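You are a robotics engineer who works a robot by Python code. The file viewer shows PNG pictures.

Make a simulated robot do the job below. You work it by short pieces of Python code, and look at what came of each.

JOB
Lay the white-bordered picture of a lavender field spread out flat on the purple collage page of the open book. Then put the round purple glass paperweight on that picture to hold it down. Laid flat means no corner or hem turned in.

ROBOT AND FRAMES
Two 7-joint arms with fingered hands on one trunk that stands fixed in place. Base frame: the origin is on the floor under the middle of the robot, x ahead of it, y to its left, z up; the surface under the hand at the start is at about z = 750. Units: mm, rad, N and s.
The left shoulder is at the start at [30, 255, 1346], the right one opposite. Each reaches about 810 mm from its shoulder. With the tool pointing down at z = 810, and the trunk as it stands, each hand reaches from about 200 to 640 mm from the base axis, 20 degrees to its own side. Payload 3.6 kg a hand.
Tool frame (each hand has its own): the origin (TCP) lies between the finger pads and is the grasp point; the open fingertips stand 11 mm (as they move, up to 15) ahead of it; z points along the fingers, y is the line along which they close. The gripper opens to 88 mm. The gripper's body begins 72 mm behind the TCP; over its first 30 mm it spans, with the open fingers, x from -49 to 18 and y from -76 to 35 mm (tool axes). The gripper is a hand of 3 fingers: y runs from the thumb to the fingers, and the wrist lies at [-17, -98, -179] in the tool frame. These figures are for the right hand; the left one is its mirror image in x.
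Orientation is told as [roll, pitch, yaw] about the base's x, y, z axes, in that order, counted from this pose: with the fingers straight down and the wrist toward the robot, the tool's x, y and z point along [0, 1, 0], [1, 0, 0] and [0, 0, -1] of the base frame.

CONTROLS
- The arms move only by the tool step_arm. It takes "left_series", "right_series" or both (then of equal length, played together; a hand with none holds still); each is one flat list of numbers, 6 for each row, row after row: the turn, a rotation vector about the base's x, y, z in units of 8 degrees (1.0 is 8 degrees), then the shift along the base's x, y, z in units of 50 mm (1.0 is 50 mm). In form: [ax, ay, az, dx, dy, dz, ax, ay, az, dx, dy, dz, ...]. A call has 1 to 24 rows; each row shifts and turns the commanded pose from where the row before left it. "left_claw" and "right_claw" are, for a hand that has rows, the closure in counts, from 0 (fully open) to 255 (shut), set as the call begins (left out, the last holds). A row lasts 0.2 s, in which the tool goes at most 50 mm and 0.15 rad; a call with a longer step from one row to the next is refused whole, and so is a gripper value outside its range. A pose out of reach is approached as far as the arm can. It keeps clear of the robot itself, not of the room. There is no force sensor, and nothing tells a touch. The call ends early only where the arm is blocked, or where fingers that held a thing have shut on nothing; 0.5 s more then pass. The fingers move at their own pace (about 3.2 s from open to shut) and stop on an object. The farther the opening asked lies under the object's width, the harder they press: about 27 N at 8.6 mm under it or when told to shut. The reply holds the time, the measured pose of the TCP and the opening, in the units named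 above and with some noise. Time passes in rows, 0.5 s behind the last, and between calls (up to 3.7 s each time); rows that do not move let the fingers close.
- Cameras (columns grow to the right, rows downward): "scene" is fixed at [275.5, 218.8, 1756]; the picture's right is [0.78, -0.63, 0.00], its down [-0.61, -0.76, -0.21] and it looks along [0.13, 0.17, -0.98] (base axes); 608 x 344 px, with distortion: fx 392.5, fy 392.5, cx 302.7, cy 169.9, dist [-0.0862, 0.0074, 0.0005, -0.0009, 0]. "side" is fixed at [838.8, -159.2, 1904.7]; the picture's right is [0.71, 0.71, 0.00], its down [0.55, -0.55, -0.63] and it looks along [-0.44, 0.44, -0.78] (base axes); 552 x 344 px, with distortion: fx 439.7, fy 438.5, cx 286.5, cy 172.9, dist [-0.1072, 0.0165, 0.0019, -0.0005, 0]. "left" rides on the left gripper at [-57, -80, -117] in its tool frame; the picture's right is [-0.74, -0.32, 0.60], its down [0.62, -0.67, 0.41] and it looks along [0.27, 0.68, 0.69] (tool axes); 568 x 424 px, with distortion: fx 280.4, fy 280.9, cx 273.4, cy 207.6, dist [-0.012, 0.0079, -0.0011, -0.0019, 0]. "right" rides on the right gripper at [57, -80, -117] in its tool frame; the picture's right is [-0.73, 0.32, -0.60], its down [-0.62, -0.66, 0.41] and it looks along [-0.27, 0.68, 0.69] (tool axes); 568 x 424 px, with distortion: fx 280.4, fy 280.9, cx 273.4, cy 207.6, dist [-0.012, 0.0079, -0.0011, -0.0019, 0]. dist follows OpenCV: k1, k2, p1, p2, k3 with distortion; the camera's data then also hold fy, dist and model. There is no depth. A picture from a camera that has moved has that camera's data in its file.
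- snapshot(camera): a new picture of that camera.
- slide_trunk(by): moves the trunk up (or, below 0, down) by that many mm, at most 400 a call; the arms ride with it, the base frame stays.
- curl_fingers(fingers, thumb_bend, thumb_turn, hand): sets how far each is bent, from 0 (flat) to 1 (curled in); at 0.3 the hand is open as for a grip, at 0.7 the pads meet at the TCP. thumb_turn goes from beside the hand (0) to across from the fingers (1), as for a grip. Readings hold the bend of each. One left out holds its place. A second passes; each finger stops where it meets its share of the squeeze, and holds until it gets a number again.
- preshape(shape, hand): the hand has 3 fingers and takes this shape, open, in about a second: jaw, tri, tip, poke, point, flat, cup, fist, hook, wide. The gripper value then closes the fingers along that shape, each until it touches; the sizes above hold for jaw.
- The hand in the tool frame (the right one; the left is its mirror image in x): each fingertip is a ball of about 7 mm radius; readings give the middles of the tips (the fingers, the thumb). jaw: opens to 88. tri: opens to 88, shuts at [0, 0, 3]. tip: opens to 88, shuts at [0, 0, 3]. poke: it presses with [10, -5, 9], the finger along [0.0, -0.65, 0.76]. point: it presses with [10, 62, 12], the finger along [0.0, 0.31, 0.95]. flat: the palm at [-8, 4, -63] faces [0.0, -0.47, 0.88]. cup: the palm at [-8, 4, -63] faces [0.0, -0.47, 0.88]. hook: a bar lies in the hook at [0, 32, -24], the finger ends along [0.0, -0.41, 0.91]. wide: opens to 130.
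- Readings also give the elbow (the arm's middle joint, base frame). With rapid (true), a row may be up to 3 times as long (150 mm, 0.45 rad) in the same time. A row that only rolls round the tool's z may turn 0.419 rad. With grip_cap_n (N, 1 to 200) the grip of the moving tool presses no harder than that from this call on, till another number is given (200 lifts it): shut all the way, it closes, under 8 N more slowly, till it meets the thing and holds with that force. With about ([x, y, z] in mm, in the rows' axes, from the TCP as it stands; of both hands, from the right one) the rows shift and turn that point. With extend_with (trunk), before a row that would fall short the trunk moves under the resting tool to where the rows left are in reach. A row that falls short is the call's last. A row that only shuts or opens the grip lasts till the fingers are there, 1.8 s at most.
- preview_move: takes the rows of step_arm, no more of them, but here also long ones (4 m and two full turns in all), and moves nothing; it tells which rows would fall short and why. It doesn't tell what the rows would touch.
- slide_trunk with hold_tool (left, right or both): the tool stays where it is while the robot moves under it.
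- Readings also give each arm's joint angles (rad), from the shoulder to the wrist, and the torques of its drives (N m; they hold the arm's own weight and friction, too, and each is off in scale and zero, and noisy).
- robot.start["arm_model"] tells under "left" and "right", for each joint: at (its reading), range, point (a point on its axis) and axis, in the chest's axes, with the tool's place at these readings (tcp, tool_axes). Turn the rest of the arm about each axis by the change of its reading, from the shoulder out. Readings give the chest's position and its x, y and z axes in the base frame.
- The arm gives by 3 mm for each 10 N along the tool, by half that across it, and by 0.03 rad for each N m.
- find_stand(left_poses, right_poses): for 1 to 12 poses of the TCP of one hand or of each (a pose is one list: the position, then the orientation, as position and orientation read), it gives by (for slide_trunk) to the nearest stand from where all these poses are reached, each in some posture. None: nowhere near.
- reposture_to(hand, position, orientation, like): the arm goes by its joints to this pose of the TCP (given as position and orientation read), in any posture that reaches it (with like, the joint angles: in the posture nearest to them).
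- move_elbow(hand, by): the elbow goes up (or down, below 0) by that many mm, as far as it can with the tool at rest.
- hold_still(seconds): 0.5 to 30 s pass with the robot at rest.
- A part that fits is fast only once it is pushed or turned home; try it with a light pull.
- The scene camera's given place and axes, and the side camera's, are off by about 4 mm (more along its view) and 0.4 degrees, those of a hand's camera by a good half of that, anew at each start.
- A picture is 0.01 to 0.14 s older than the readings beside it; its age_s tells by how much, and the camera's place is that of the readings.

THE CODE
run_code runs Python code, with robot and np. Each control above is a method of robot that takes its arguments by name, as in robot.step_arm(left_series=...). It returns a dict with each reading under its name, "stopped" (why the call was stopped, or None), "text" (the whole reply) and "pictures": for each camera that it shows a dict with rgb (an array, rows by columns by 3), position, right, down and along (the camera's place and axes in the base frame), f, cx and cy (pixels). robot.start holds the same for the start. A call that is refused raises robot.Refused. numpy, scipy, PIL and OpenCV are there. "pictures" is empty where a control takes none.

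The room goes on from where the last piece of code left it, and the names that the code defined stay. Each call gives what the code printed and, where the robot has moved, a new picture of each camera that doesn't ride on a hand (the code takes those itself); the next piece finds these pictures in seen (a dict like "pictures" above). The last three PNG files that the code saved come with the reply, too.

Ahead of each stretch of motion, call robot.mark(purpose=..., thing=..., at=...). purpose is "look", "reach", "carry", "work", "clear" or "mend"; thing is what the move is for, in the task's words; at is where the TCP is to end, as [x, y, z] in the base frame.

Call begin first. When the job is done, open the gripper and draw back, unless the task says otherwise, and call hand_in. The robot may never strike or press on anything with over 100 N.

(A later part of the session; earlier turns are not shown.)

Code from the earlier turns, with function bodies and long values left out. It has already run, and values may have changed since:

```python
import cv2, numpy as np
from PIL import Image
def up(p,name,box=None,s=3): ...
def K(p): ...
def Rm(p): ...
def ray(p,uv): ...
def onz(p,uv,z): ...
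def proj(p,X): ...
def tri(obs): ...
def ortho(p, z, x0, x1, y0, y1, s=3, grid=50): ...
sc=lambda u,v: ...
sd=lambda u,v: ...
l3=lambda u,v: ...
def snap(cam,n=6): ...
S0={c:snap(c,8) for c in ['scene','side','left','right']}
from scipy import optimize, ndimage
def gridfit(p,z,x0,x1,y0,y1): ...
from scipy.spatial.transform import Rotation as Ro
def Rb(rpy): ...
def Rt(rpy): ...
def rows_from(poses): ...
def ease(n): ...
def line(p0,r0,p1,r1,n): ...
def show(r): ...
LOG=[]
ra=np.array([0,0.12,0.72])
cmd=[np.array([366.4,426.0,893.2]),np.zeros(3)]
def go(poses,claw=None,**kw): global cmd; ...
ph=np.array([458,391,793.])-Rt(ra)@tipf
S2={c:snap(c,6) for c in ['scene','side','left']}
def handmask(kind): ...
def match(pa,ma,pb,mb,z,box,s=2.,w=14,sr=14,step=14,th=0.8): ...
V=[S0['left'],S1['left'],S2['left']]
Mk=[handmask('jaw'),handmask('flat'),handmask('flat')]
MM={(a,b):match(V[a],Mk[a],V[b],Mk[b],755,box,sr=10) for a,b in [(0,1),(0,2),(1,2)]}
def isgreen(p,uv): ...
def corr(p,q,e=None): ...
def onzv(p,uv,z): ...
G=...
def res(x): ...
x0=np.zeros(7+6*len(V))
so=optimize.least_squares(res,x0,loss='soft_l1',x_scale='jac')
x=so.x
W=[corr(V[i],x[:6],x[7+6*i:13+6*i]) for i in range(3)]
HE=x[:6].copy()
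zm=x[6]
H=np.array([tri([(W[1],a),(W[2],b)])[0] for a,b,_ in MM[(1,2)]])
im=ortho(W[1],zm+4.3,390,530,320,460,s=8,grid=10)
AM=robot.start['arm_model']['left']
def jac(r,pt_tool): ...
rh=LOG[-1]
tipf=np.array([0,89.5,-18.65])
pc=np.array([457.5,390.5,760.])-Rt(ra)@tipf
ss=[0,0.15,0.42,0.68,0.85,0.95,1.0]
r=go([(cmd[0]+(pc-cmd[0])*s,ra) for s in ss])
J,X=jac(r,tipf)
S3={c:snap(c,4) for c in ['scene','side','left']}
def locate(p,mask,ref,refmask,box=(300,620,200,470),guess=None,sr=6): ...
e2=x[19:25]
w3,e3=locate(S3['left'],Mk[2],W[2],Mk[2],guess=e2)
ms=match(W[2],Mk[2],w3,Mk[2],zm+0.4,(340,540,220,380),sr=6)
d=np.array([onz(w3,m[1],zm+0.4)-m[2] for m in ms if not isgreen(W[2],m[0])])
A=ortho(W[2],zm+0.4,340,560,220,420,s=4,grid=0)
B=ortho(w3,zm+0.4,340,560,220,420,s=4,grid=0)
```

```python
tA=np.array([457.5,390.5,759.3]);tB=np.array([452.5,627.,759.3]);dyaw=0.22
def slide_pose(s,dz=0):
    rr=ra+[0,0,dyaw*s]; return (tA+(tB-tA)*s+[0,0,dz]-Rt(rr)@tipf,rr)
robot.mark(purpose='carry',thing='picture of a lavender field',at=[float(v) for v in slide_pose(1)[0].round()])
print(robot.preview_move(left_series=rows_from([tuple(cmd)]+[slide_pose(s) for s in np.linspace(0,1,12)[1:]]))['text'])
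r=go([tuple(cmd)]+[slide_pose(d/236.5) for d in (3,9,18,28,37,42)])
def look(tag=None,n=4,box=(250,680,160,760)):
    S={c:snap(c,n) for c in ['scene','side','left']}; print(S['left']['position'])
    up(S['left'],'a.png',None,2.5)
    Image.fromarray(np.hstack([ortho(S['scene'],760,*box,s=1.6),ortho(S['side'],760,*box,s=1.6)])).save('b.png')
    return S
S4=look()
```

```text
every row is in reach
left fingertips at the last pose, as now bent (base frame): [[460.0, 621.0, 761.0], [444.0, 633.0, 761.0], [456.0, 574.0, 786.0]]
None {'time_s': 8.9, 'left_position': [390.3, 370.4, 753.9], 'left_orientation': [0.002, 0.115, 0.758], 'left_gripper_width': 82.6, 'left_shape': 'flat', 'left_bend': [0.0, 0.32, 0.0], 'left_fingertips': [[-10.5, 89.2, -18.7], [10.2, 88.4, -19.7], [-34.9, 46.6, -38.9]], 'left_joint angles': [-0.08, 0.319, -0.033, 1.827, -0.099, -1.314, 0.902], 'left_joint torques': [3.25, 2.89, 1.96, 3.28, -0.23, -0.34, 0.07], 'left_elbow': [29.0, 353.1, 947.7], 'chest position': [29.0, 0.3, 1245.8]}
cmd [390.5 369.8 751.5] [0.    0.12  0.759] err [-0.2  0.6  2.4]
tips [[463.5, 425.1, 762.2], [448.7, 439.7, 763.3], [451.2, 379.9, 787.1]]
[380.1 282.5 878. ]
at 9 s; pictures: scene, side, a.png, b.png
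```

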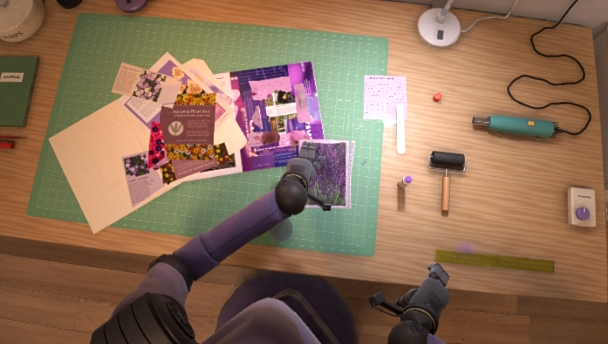

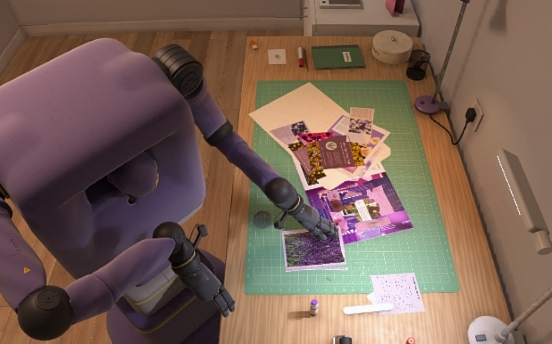

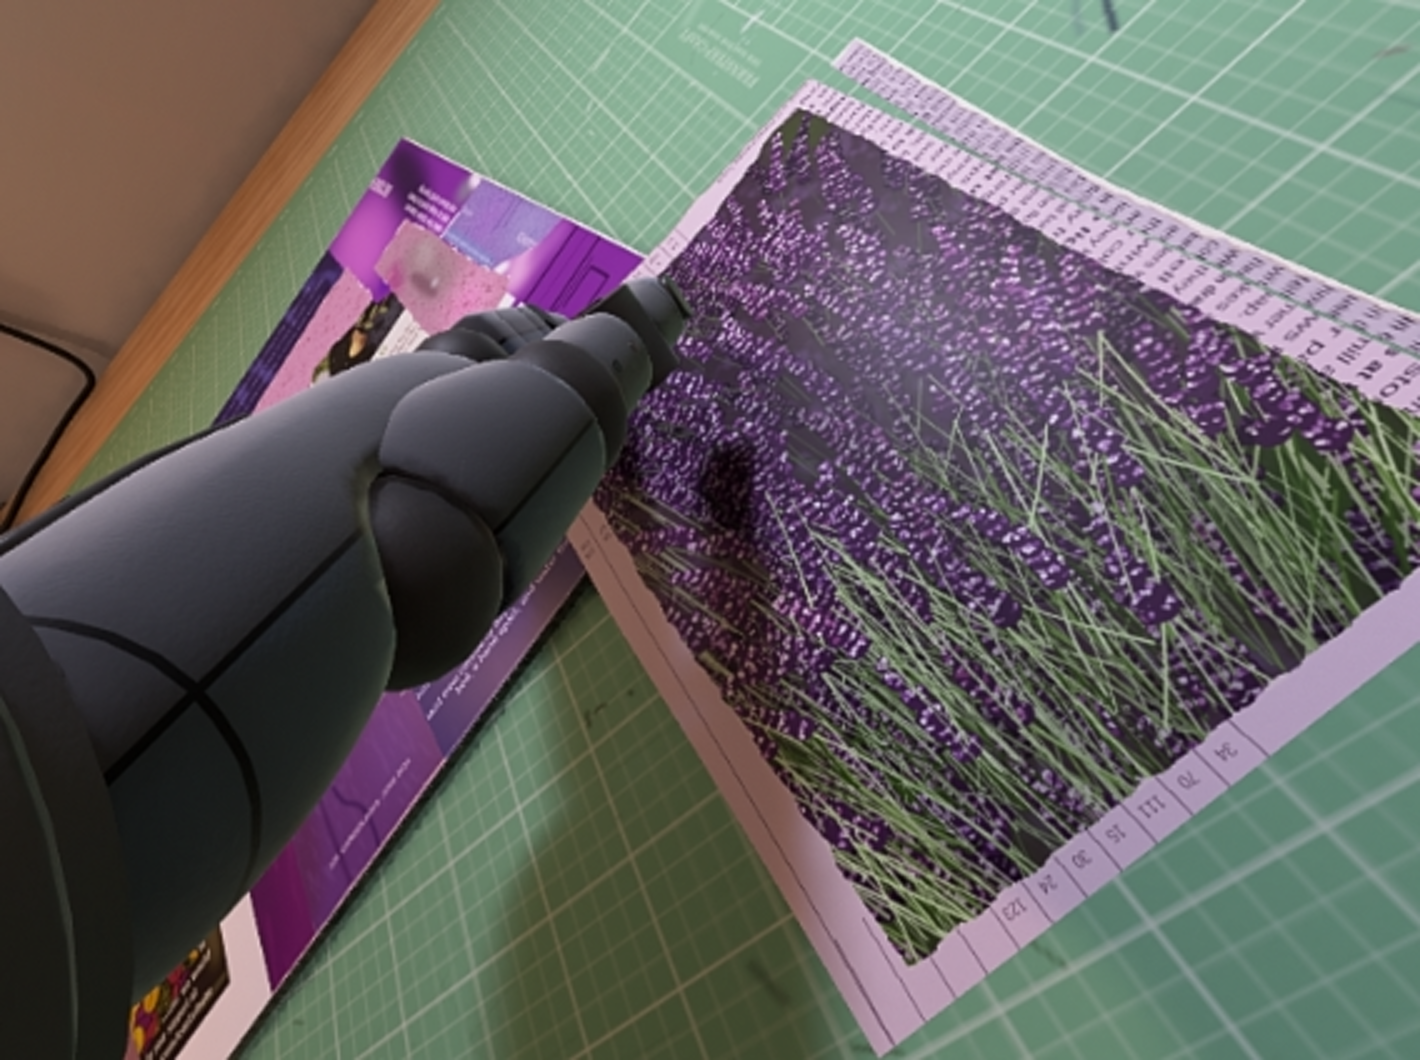

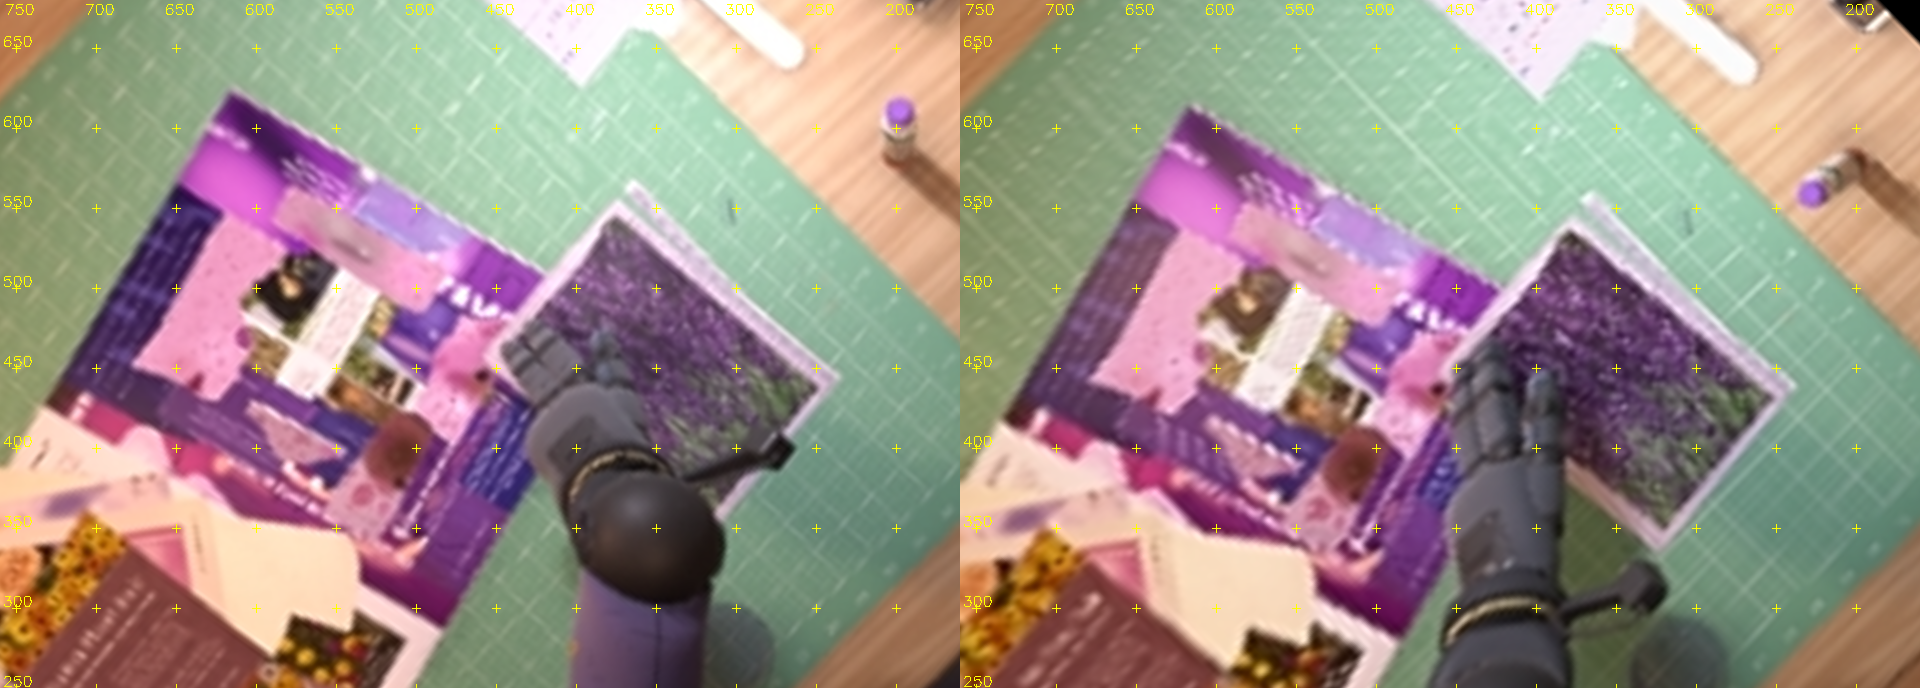

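```python
C0=np.array([471,367.]);U=np.array([0.866,-0.5]);Vv=np.array([0.5,0.866])
s0=42/236.5;t0=(tA+(tB-tA)*s0)[:2]
ctl=[t0,C0+U*-55+Vv*170,C0+U*-58+Vv*212,tB[:2]]
tt=np.linspace(0,1,400)[:,None]
Bz=(1-tt)**3*ctl[0]+3*(1-tt)**2*tt*ctl[1]+3*(1-tt)*tt**2*ctl[2]+tt**3*ctl[3]
L=np.r_[0,np.cumsum(np.linalg.norm(np.diff(Bz,axis=0),axis=1))]
sp=np.array([5,11,16,19,20,20,20,19,17,15,14,13,12,10,7,3.]);ds=np.cumsum(sp)/sp.sum()
ps=[tuple(cmd)]
for d in ds:
    xy=[np.interp(d*L[-1],L,Bz[:,k]) for k in (0,1)]
    w=np.clip((d-0.6)/0.4,0,1); w=w**1.5
    rr=ra+[0,0,dyaw*(s0+(1-s0)*w)]
    ps.append((np.r_[xy,759.5]-Rt(rr)@tipf,rr))
pv=robot.preview_move(left_series=rows_from(ps))['text'];print(L[-1],pv)
assert pv.startswith('every row')
r=go(ps)
S5=look()
```

```text
223.34134349273677 every row is in reach
left fingertips at the last pose, as now bent (base frame): [[459.0, 620.0, 761.0], [443.0, 632.0, 761.0], [456.0, 574.0, 786.0]]
None {'time_s': 12.6, 'left_position': [397.8, 553.0, 754.6], 'left_orientation': [-0.004, 0.111, 0.936], 'left_gripper_width': 0.0, 'left_shape': 'flat', 'left_bend': [0.0, 0.32, 0.0], 'left_fingertips': [[-10.0, 89.3, -17.7], [10.4, 88.9, -17.7], [-34.9, 46.6, -38.9]], 'left_joint angles': [0.012, 0.536, 0.215, 1.47, 0.168, -1.136, 0.792], 'left_joint torques': [4.31, 6.55, 2.6, 2.84, -0.26, -0.12, 0.03], 'left_elbow': [60.3, 417.7, 982.7], 'chest position': [29.0, 0.7, 1246.2]}
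cmd [398.8 553.4 751.7] [0.   0.12 0.94] err [-1.  -0.4  2.9]
tips [[459.6, 620.2, 762.3], [442.9, 631.9, 762.3], [455.8, 573.2, 788.2]]
[405.  465.1 880. ]
at 13 s; pictures: scene, side, a.png, b.png
```

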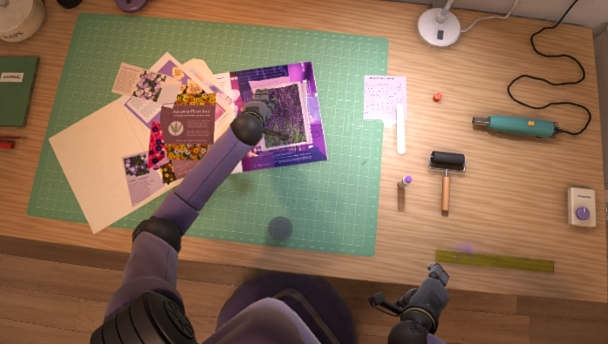

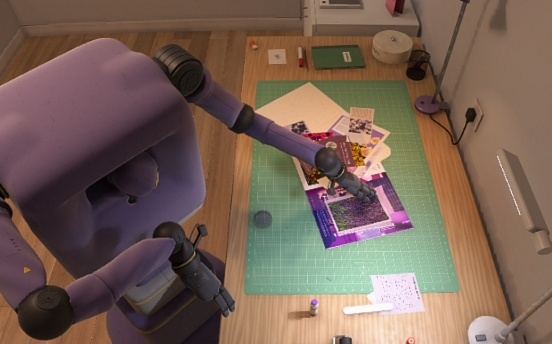

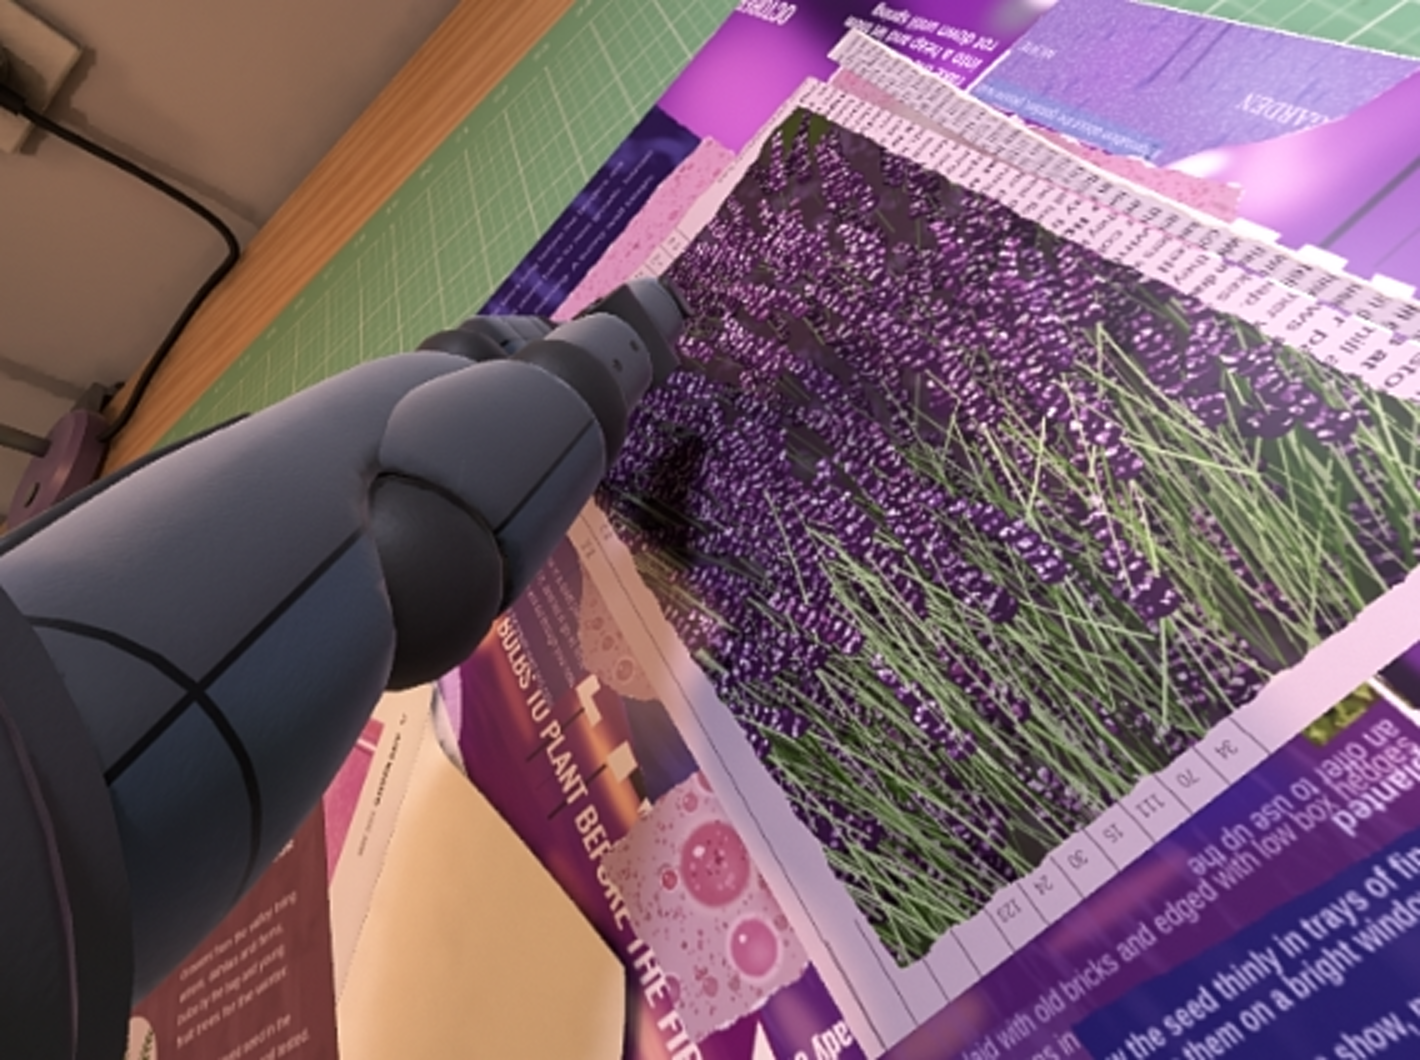

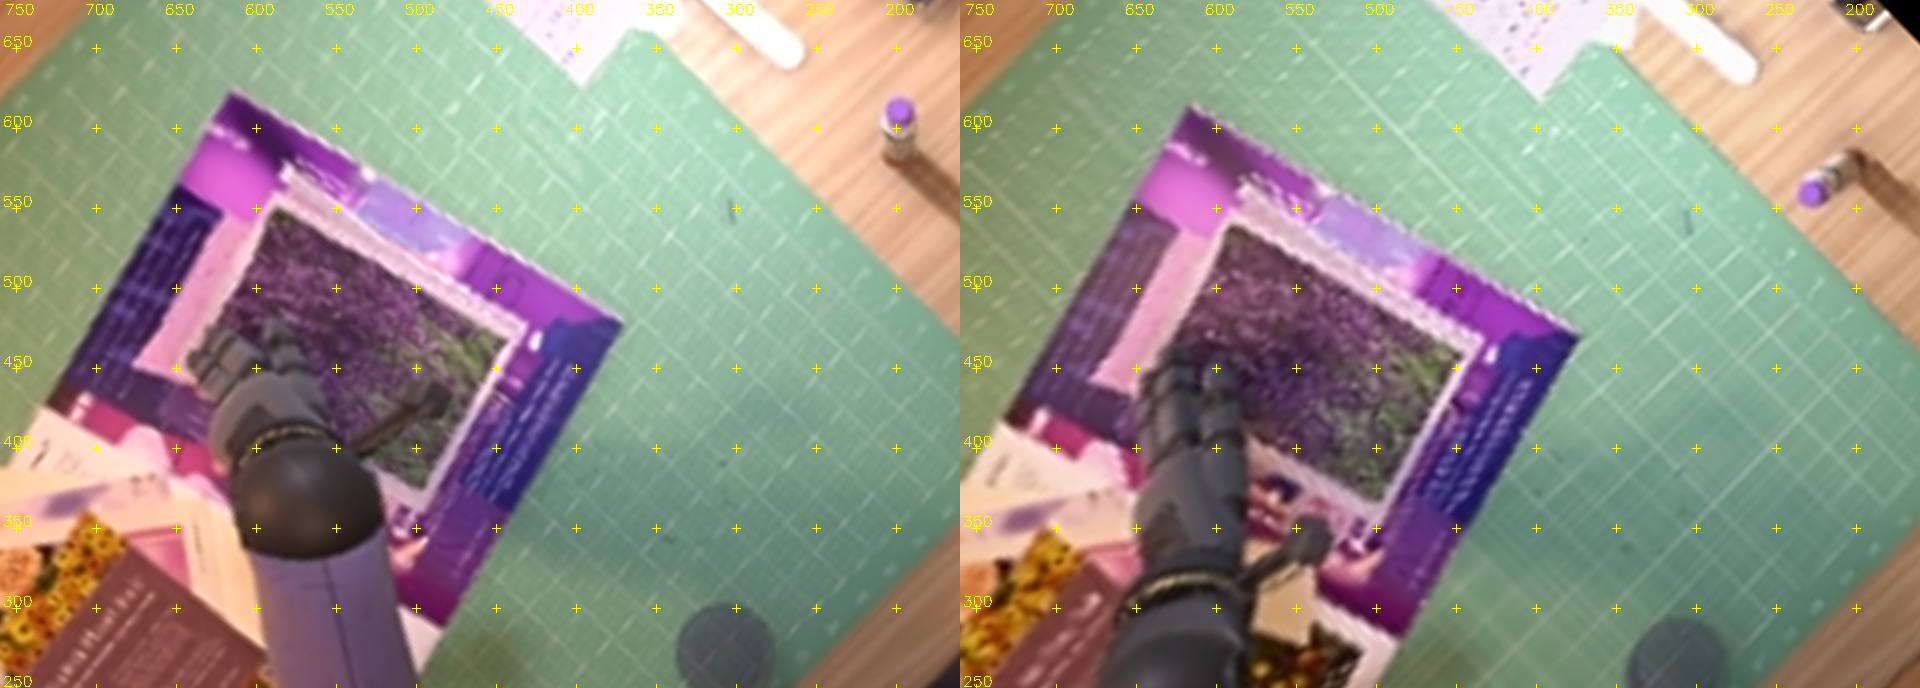

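```python
# register the fixed cameras to the hand camera's frame
def reg(p,ref,refmask):
    cur=np.zeros(6)
    rb=dict(ref); rb['rgb']=cv2.GaussianBlur(ref['rgb'],(0,0),1.3)
    for it in range(2):
        pc_=corr(p,np.zeros(6),cur)
        ms=match(rb,refmask,pc_,np.ones(p['rgb'].shape[:2],np.uint8),zm+1,(250,680,130,720),s=1.,w=16,sr=14 if it==0 else 4,step=8,th=0.72)
        Xa=np.array([m[2] for m in ms]);ub=np.array([m[1] for m in ms])
        for i,m in enumerate(ms):
            d=Xa[i,:2]-C0
            Xa[i]=onz(ref,m[0],zm+(3.5 if d@U<0 and d@Vv>0 else 0.3))
        f=lambda e:np.r_[(proj(corr(p,np.zeros(6),e),Xa)-ub).ravel()/0.3,e[:3]/0.005,e[3:]/4]
        so=optimize.least_squares(f,cur,loss='cauchy' if it else 'soft_l1',x_scale='jac');cur=so.x
        print(len(ms),cur.round(4),np.median(abs(so.fun))*0.3)
    return cur
E={c:reg(S2[c] if False else S0[c],W[0],Mk[0]) for c in ['scene','side']}
fx=lambda S,c:corr(S[c],np.zeros(6),E[c])
Image.fromarray(np.hstack([ortho(fx(S0,c),zm,210,330,245,365,s=7,grid=10) for c in ['scene','side']])).save('a.png')
for yaw in (-0.4,-0.2,0,0.2,0.4,0.6):
    up1=(cmd[0]+[0,-5,40],cmd[1]);rr=[0,0,yaw]
    ps=[tuple(cmd)]+line(*up1,[268,305,840],rr,12)+line([268,305,840],rr,[268,305,765],rr,4)[1:]
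    print(yaw,robot.preview_move(left_series=rows_from(ps))['text'])
```

```text
846 [  0.0047   0.0008   0.0033  -4.0648  -3.3769 -16.9742] 0.08587210616580876
889 [  0.0012   0.0025   0.0031  -2.5432   0.0151 -15.538 ] 0.07726600503920622
805 [ -0.0047  -0.0067  -0.0012 -10.214    5.3554  -5.2974] 0.11805906896842089
781 [ -0.0027  -0.008   -0.0015 -11.7233   2.6937  -5.5551] 0.10135227042457018
-0.4 every row is in reach
left fingertips at the last pose, as now bent (base frame): [[345.0, 261.0, 784.0], [353.0, 279.0, 784.0], [297.0, 254.0, 805.0]]
-0.2 every row is in reach
left fingertips at the last pose, as now bent (base frame): [[352.0, 277.0, 784.0], [356.0, 297.0, 784.0], [306.0, 261.0, 805.0]]
0 every row is in reach
left fingertips at the last pose, as now bent (base frame): [[356.0, 294.0, 784.0], [356.0, 314.0, 784.0], [314.0, 269.0, 805.0]]
0.2 every row is in reach
left fingertips at the last pose, as now bent (base frame): [[356.0, 312.0, 784.0], [352.0, 332.0, 784.0], [320.0, 280.0, 805.0]]
0.4 every row is in reach
left fingertips at the last pose, as now bent (base frame): [[353.0, 330.0, 784.0], [345.0, 348.0, 784.0], [324.0, 291.0, 805.0]]
0.6 every row is in reach
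left fingertips at the last pose, as now bent (base frame): [[346.0, 346.0, 784.0], [335.0, 363.0, 784.0], [325.0, 302.0, 805.0]]
at 13 s; pictures: scene, side, a.png
```

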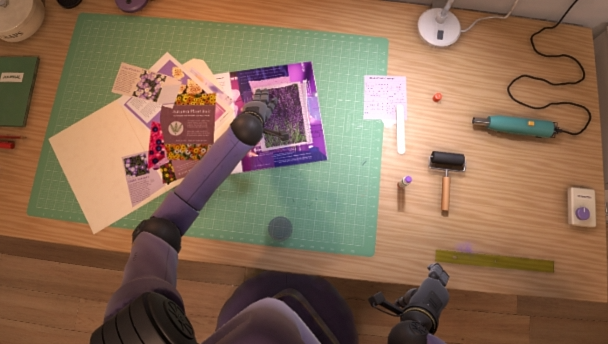

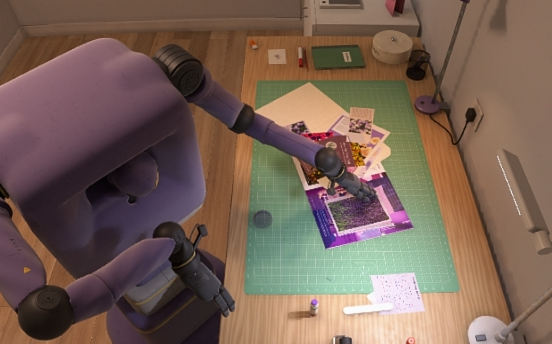

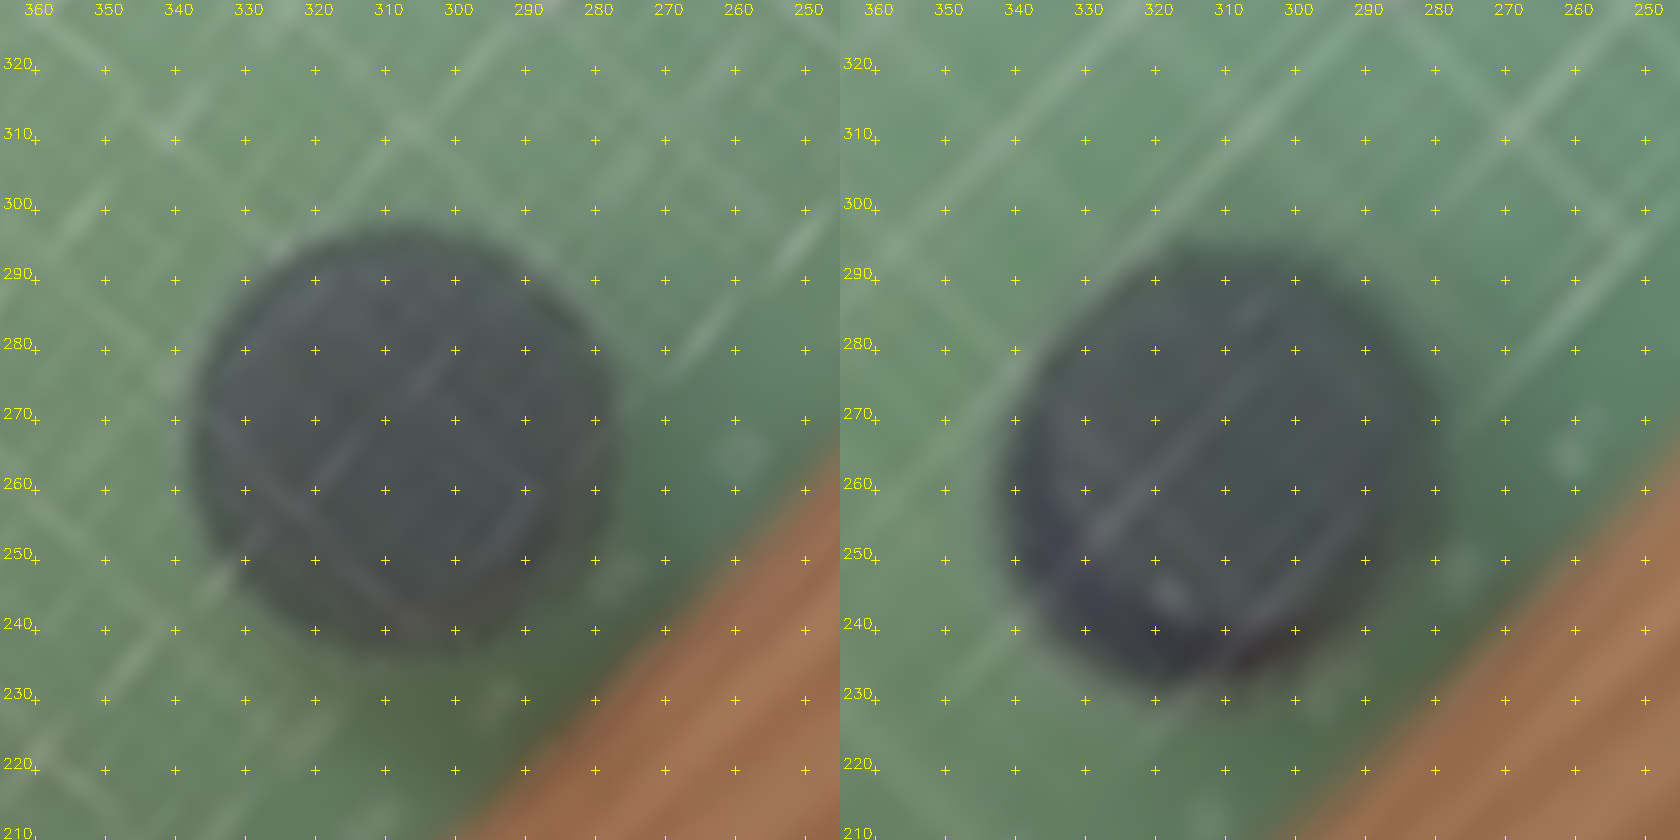

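```python
def bez(ctl,sp):
    ctl=[np.array(c,float) for c in ctl]
    Bz=(1-tt)**3*ctl[0]+3*(1-tt)**2*tt*ctl[1]+3*(1-tt)*tt**2*ctl[2]+tt**3*ctl[3]
    L=np.r_[0,np.cumsum(np.linalg.norm(np.diff(Bz,axis=0),axis=1))]
    ds=np.cumsum(sp)/np.sum(sp)
    return [np.array([np.interp(d*L[-1],L,Bz[:,k]) for k in range(3)]) for d in ds],ds,L[-1]
rg=np.array([0,0,0.45]);pw=np.array([267.,307.])
pts,ds,Lt=bez([cmd[0],cmd[0]+[0,0,85],[290,350,850],[267,307,822]],[7,16,28,38,43,43,42,37,28,17,7])
ps=[tuple(cmd)]+[(p,cmd[1]+(rg-cmd[1])*np.clip((d-0.07)/0.93,0,1)) for p,d in zip(pts,ds)]
print(Lt,np.array(pts).round())
pv=robot.preview_move(left_series=rows_from(ps))['text'];print(pv)
assert pv.startswith('every row')
robot.mark(purpose='reach',thing='round purple glass paperweight',at=[267,307,767])
r=go(ps)
r=robot.preshape(shape='jaw',hand='left');show(r)
S6=look(box=(200,680,160,760))
```

```text
315.15686143719944 [[399. 553. 759.]
 [396. 548. 774.]
 [387. 531. 795.]
 [370. 500. 813.]
 [350. 463. 826.]
 [330. 424. 833.]
 [309. 386. 835.]
 [291. 353. 834.]
 [278. 328. 830.]
 [270. 313. 825.]
 [267. 307. 822.]]
every row is in reach
left fingertips at the last pose, as now bent (base frame): [[350.0, 336.0, 841.0], [342.0, 354.0, 841.0], [323.0, 295.0, 862.0]]
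None {'time_s': 15.3, 'left_position': [264.9, 306.7, 824.8], 'left_orientation': [0.005, 0.001, 0.453], 'left_gripper_width': 0.0, 'left_shape': 'flat', 'left_bend': [0.0, 0.32, 0.0], 'left_fingertips': [[-10.6, 88.5, -19.0], [10.3, 89.0, -18.5], [-34.9, 46.6, -38.9]], 'left_joint angles': [-0.581, 0.37, -0.086, 2.405, -0.229, -1.246, 0.831], 'left_joint torques': [-1.97, 2.63, 1.75, 5.04, -0.27, 0.37, 0.1], 'left_elbow': [-107.6, 363.9, 995.2], 'chest position': [29.9, 0.1, 1245.7]}
cmd [267. 307. 822.] [0.   0.   0.45] err [-2.1 -0.3  2.8]
tips [[349.2, 335.8, 843.7], [340.5, 354.8, 843.3], [322.2, 295.6, 863.5]]
None {'time_s': 16.3, 'left_position': [264.4, 307.1, 824.6], 'left_orientation': [0.005, 0.003, 0.453], 'left_gripper_width': 84.1, 'left_shape': 'jaw', 'left_bend': [0.29, 0.33, 0.91], 'left_fingertips': [[-10.3, 52.4, 3.3], [9.8, 52.4, 3.8], [-7.9, -44.8, 3.5]], 'left_joint angles': [-0.583, 0.37, -0.086, 2.405, -0.227, -1.244, 0.831], 'left_joint torques': [-1.64, 2.55, 1.55, 5.37, -0.33, 0.19, 0.01], 'left_elbow': [-107.6, 363.9, 995.2], 'chest position': [29.9, 0.2, 1245.7]}
[219.3 219.9 940.3]
at 16 s; pictures: scene, side, a.png, b.png
```

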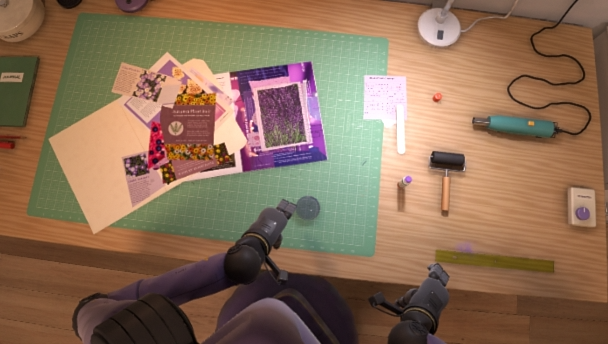

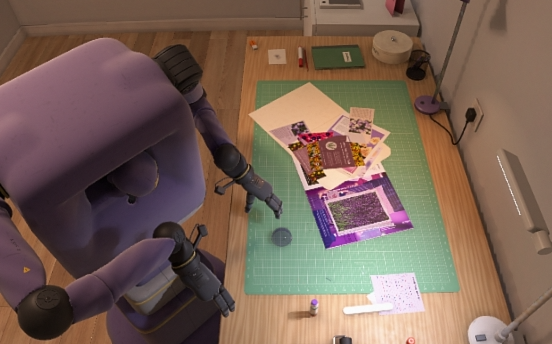

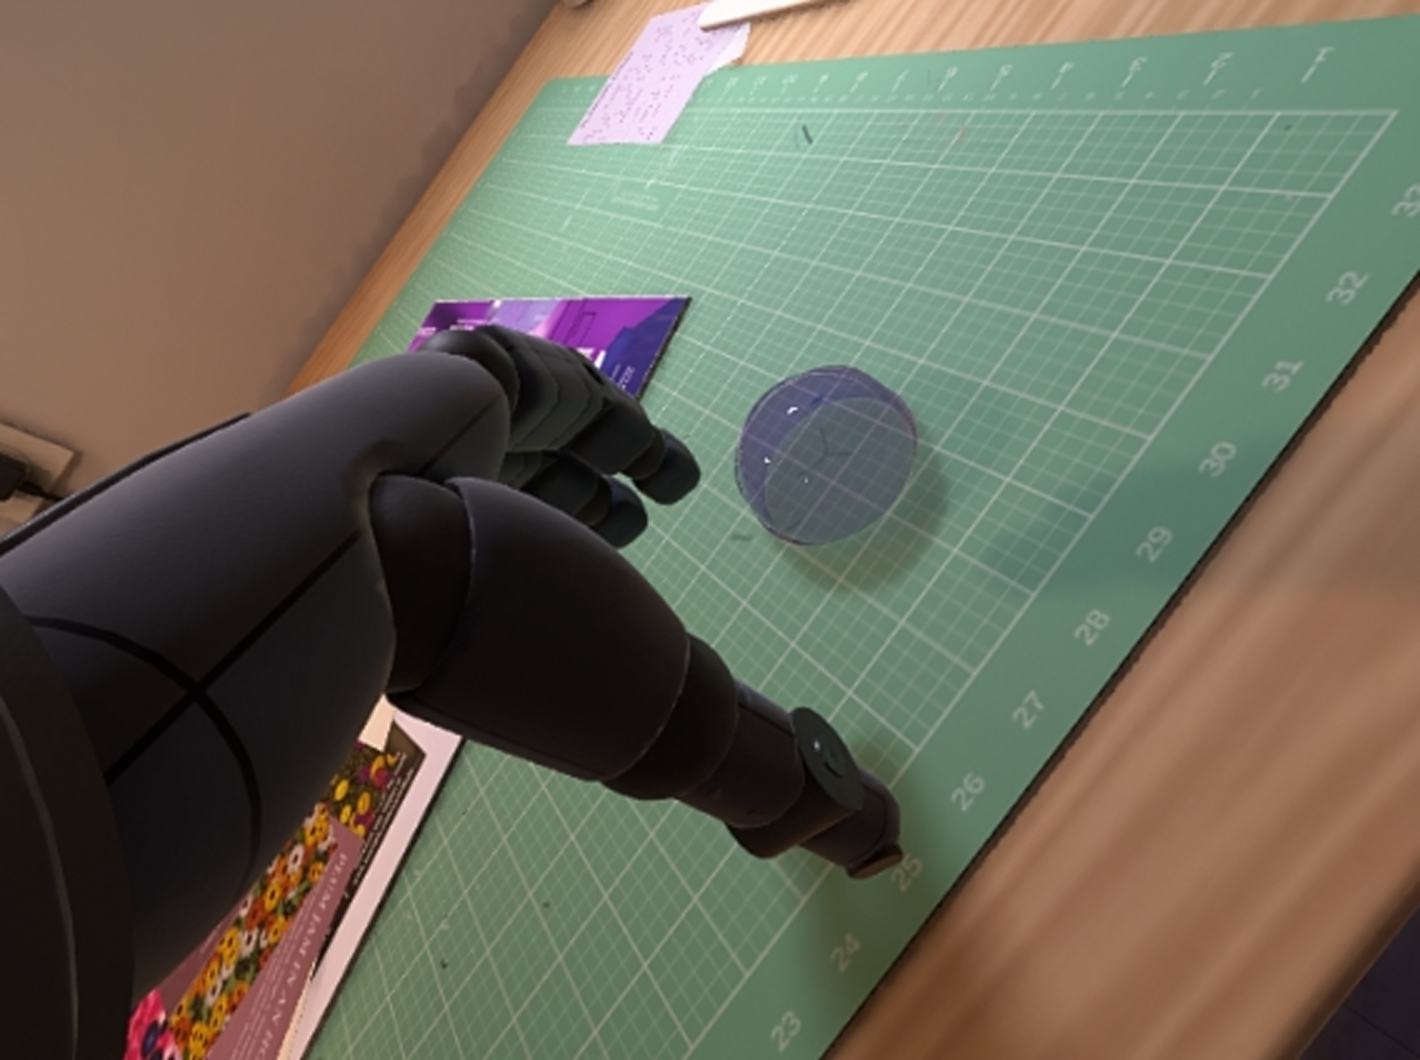

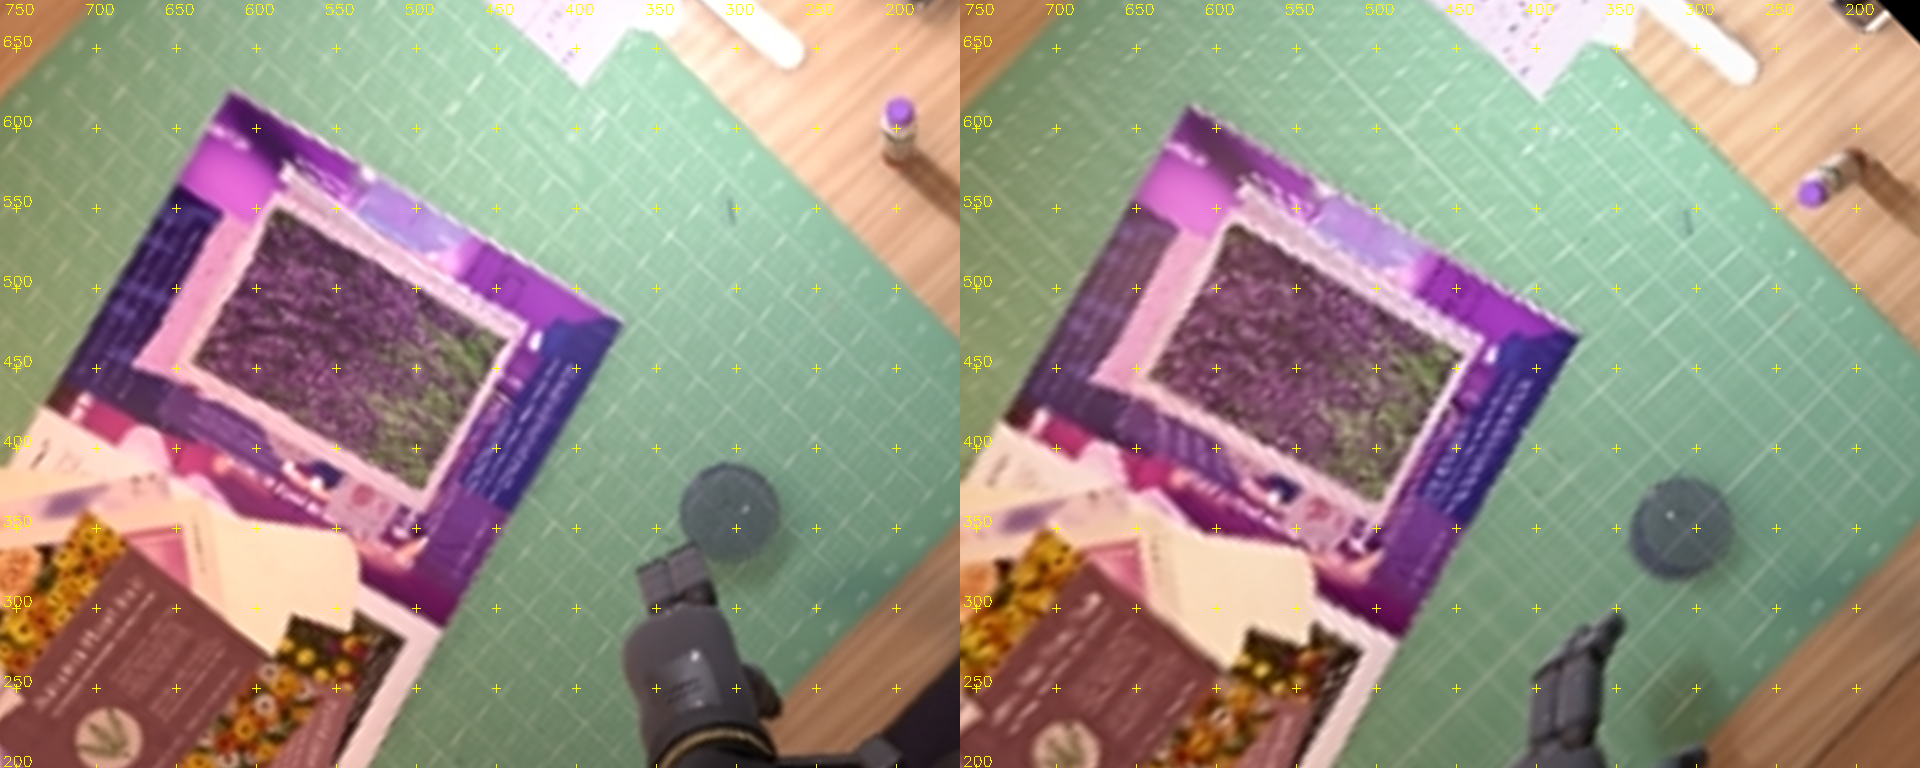

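```python
S7={c:snap(c,6) for c in ['scene','side','left']}
p=S7['left']
up(p,'a.png',(280,130,390,240),9)
Image.fromarray(np.hstack([ortho(fx(S7,'scene'),zm,305,405,255,355,s=6,grid=10),ortho(fx(S7,'side'),zm,305,405,255,355,s=6,grid=10),ortho(corr(p,HE),751,305,405,255,355,s=6,grid=10)])).save('b.png')
D=[np.clip(np.abs(S7[c]['rgb'].astype(int)-S0[c]['rgb']).max(2)*4,0,255).astype(np.uint8) for c in ['scene','side']]
up(np.hstack(D),'c.png',None,1.6)
print([np.abs(cv2.GaussianBlur(S7[c]['rgb'].astype(float)-S6[c]['rgb'],(0,0),1.5)).max() for c in S7])
```

```text
[np.float64(0.8562536932720142), np.float64(1.015135831625988), np.float64(13.45276476609196)]
at 16 s; pictures: a.png, b.png, c.png
```

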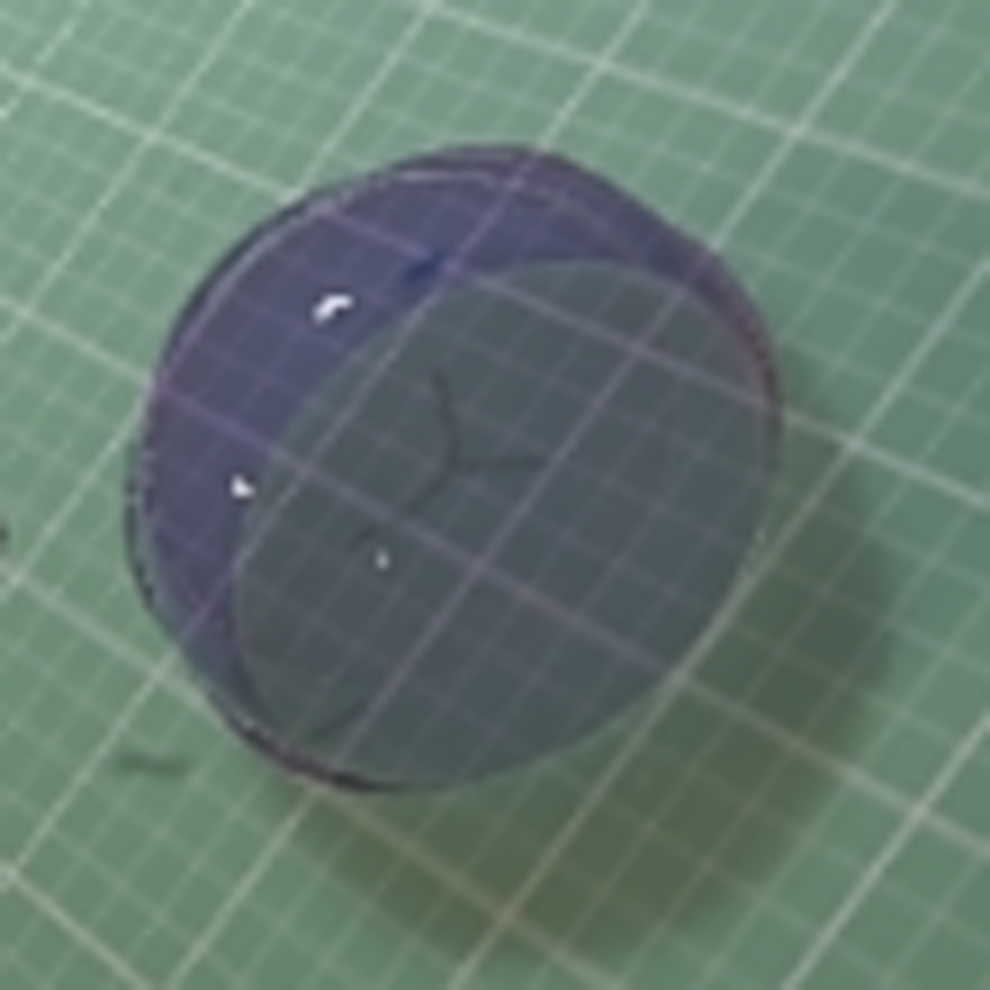

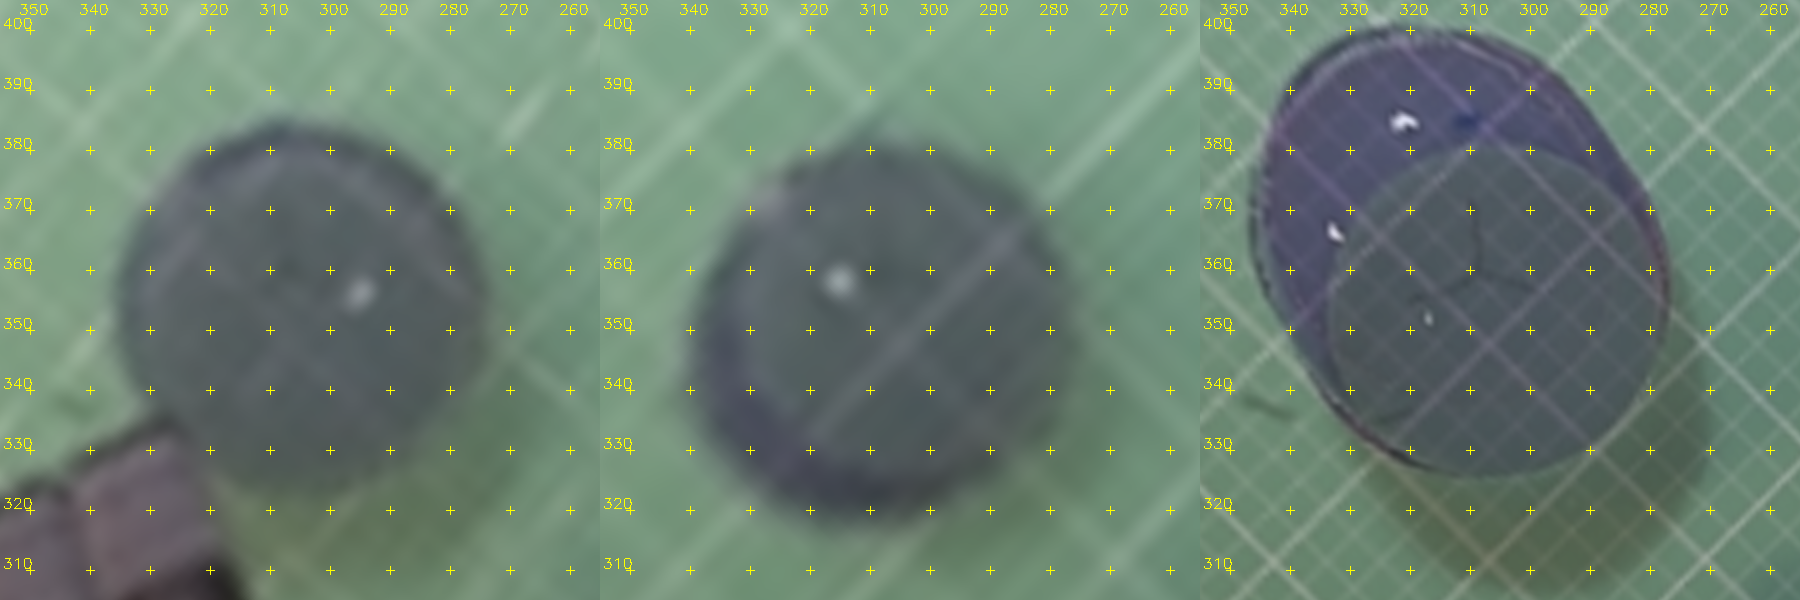

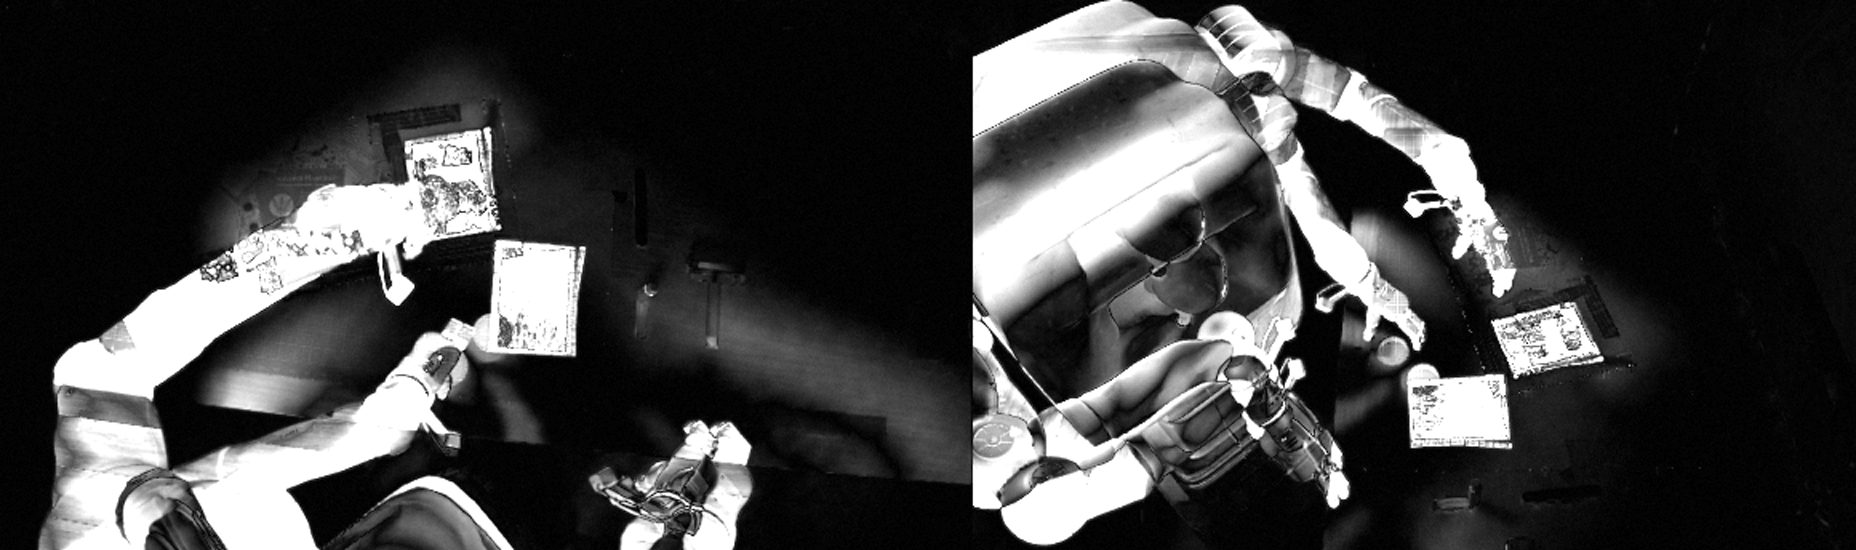

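```python
pg=np.array([354.3,305.8,765.8])
pts,ds,Lt=bez([cmd[0],[335,306,824],[354.3,305.8,828],pg],[10,22,28,26,20,12,5])
ps=[tuple(cmd)]+[(p,rg) for p in pts];print(np.array(pts).round())
robot.mark(purpose='reach',thing='round purple glass paperweight',at=[354,306,766])
r=go(ps)
S8=look(box=(200,680,160,760))
p=corr(S8['left'],HE)
Image.fromarray(ortho(p,751,285,425,235,375,s=6,grid=10)).save('c.png')
```

```text
[[277. 307. 822.]
 [300. 307. 823.]
 [329. 306. 820.]
 [349. 306. 804.]
 [354. 306. 783.]
 [354. 306. 771.]
 [354. 306. 766.]]
None {'time_s': 18.1, 'left_position': [353.3, 304.3, 768.0], 'left_orientation': [0.005, 0.003, 0.453], 'left_gripper_width': 81.3, 'left_shape': 'jaw', 'left_bend': [0.3, 0.36, 0.98], 'left_fingertips': [[-9.7, 50.6, 2.5], [9.5, 50.9, 2.8], [-0.5, -52.0, 1.0]], 'left_joint angles': [-0.265, 0.325, -0.157, 2.039, -0.206, -1.176, 0.81], 'left_joint torques': [2.07, 2.11, 1.49, 5.35, -0.37, 0.32, 0.06], 'left_elbow': [-23.6, 350.2, 953.8], 'chest position': [30.4, 0.1, 1245.4]}
cmd [354.3 305.8 765.8] [0.   0.   0.45] err [-1.  -1.5  2.2]
tips [[403.0, 317.7, 765.3], [394.9, 335.1, 765.1], [306.8, 281.1, 767.2]]
[307.  217.1 884. ]
at 22 s; pictures: scene, side, a.png, b.png, c.png
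```

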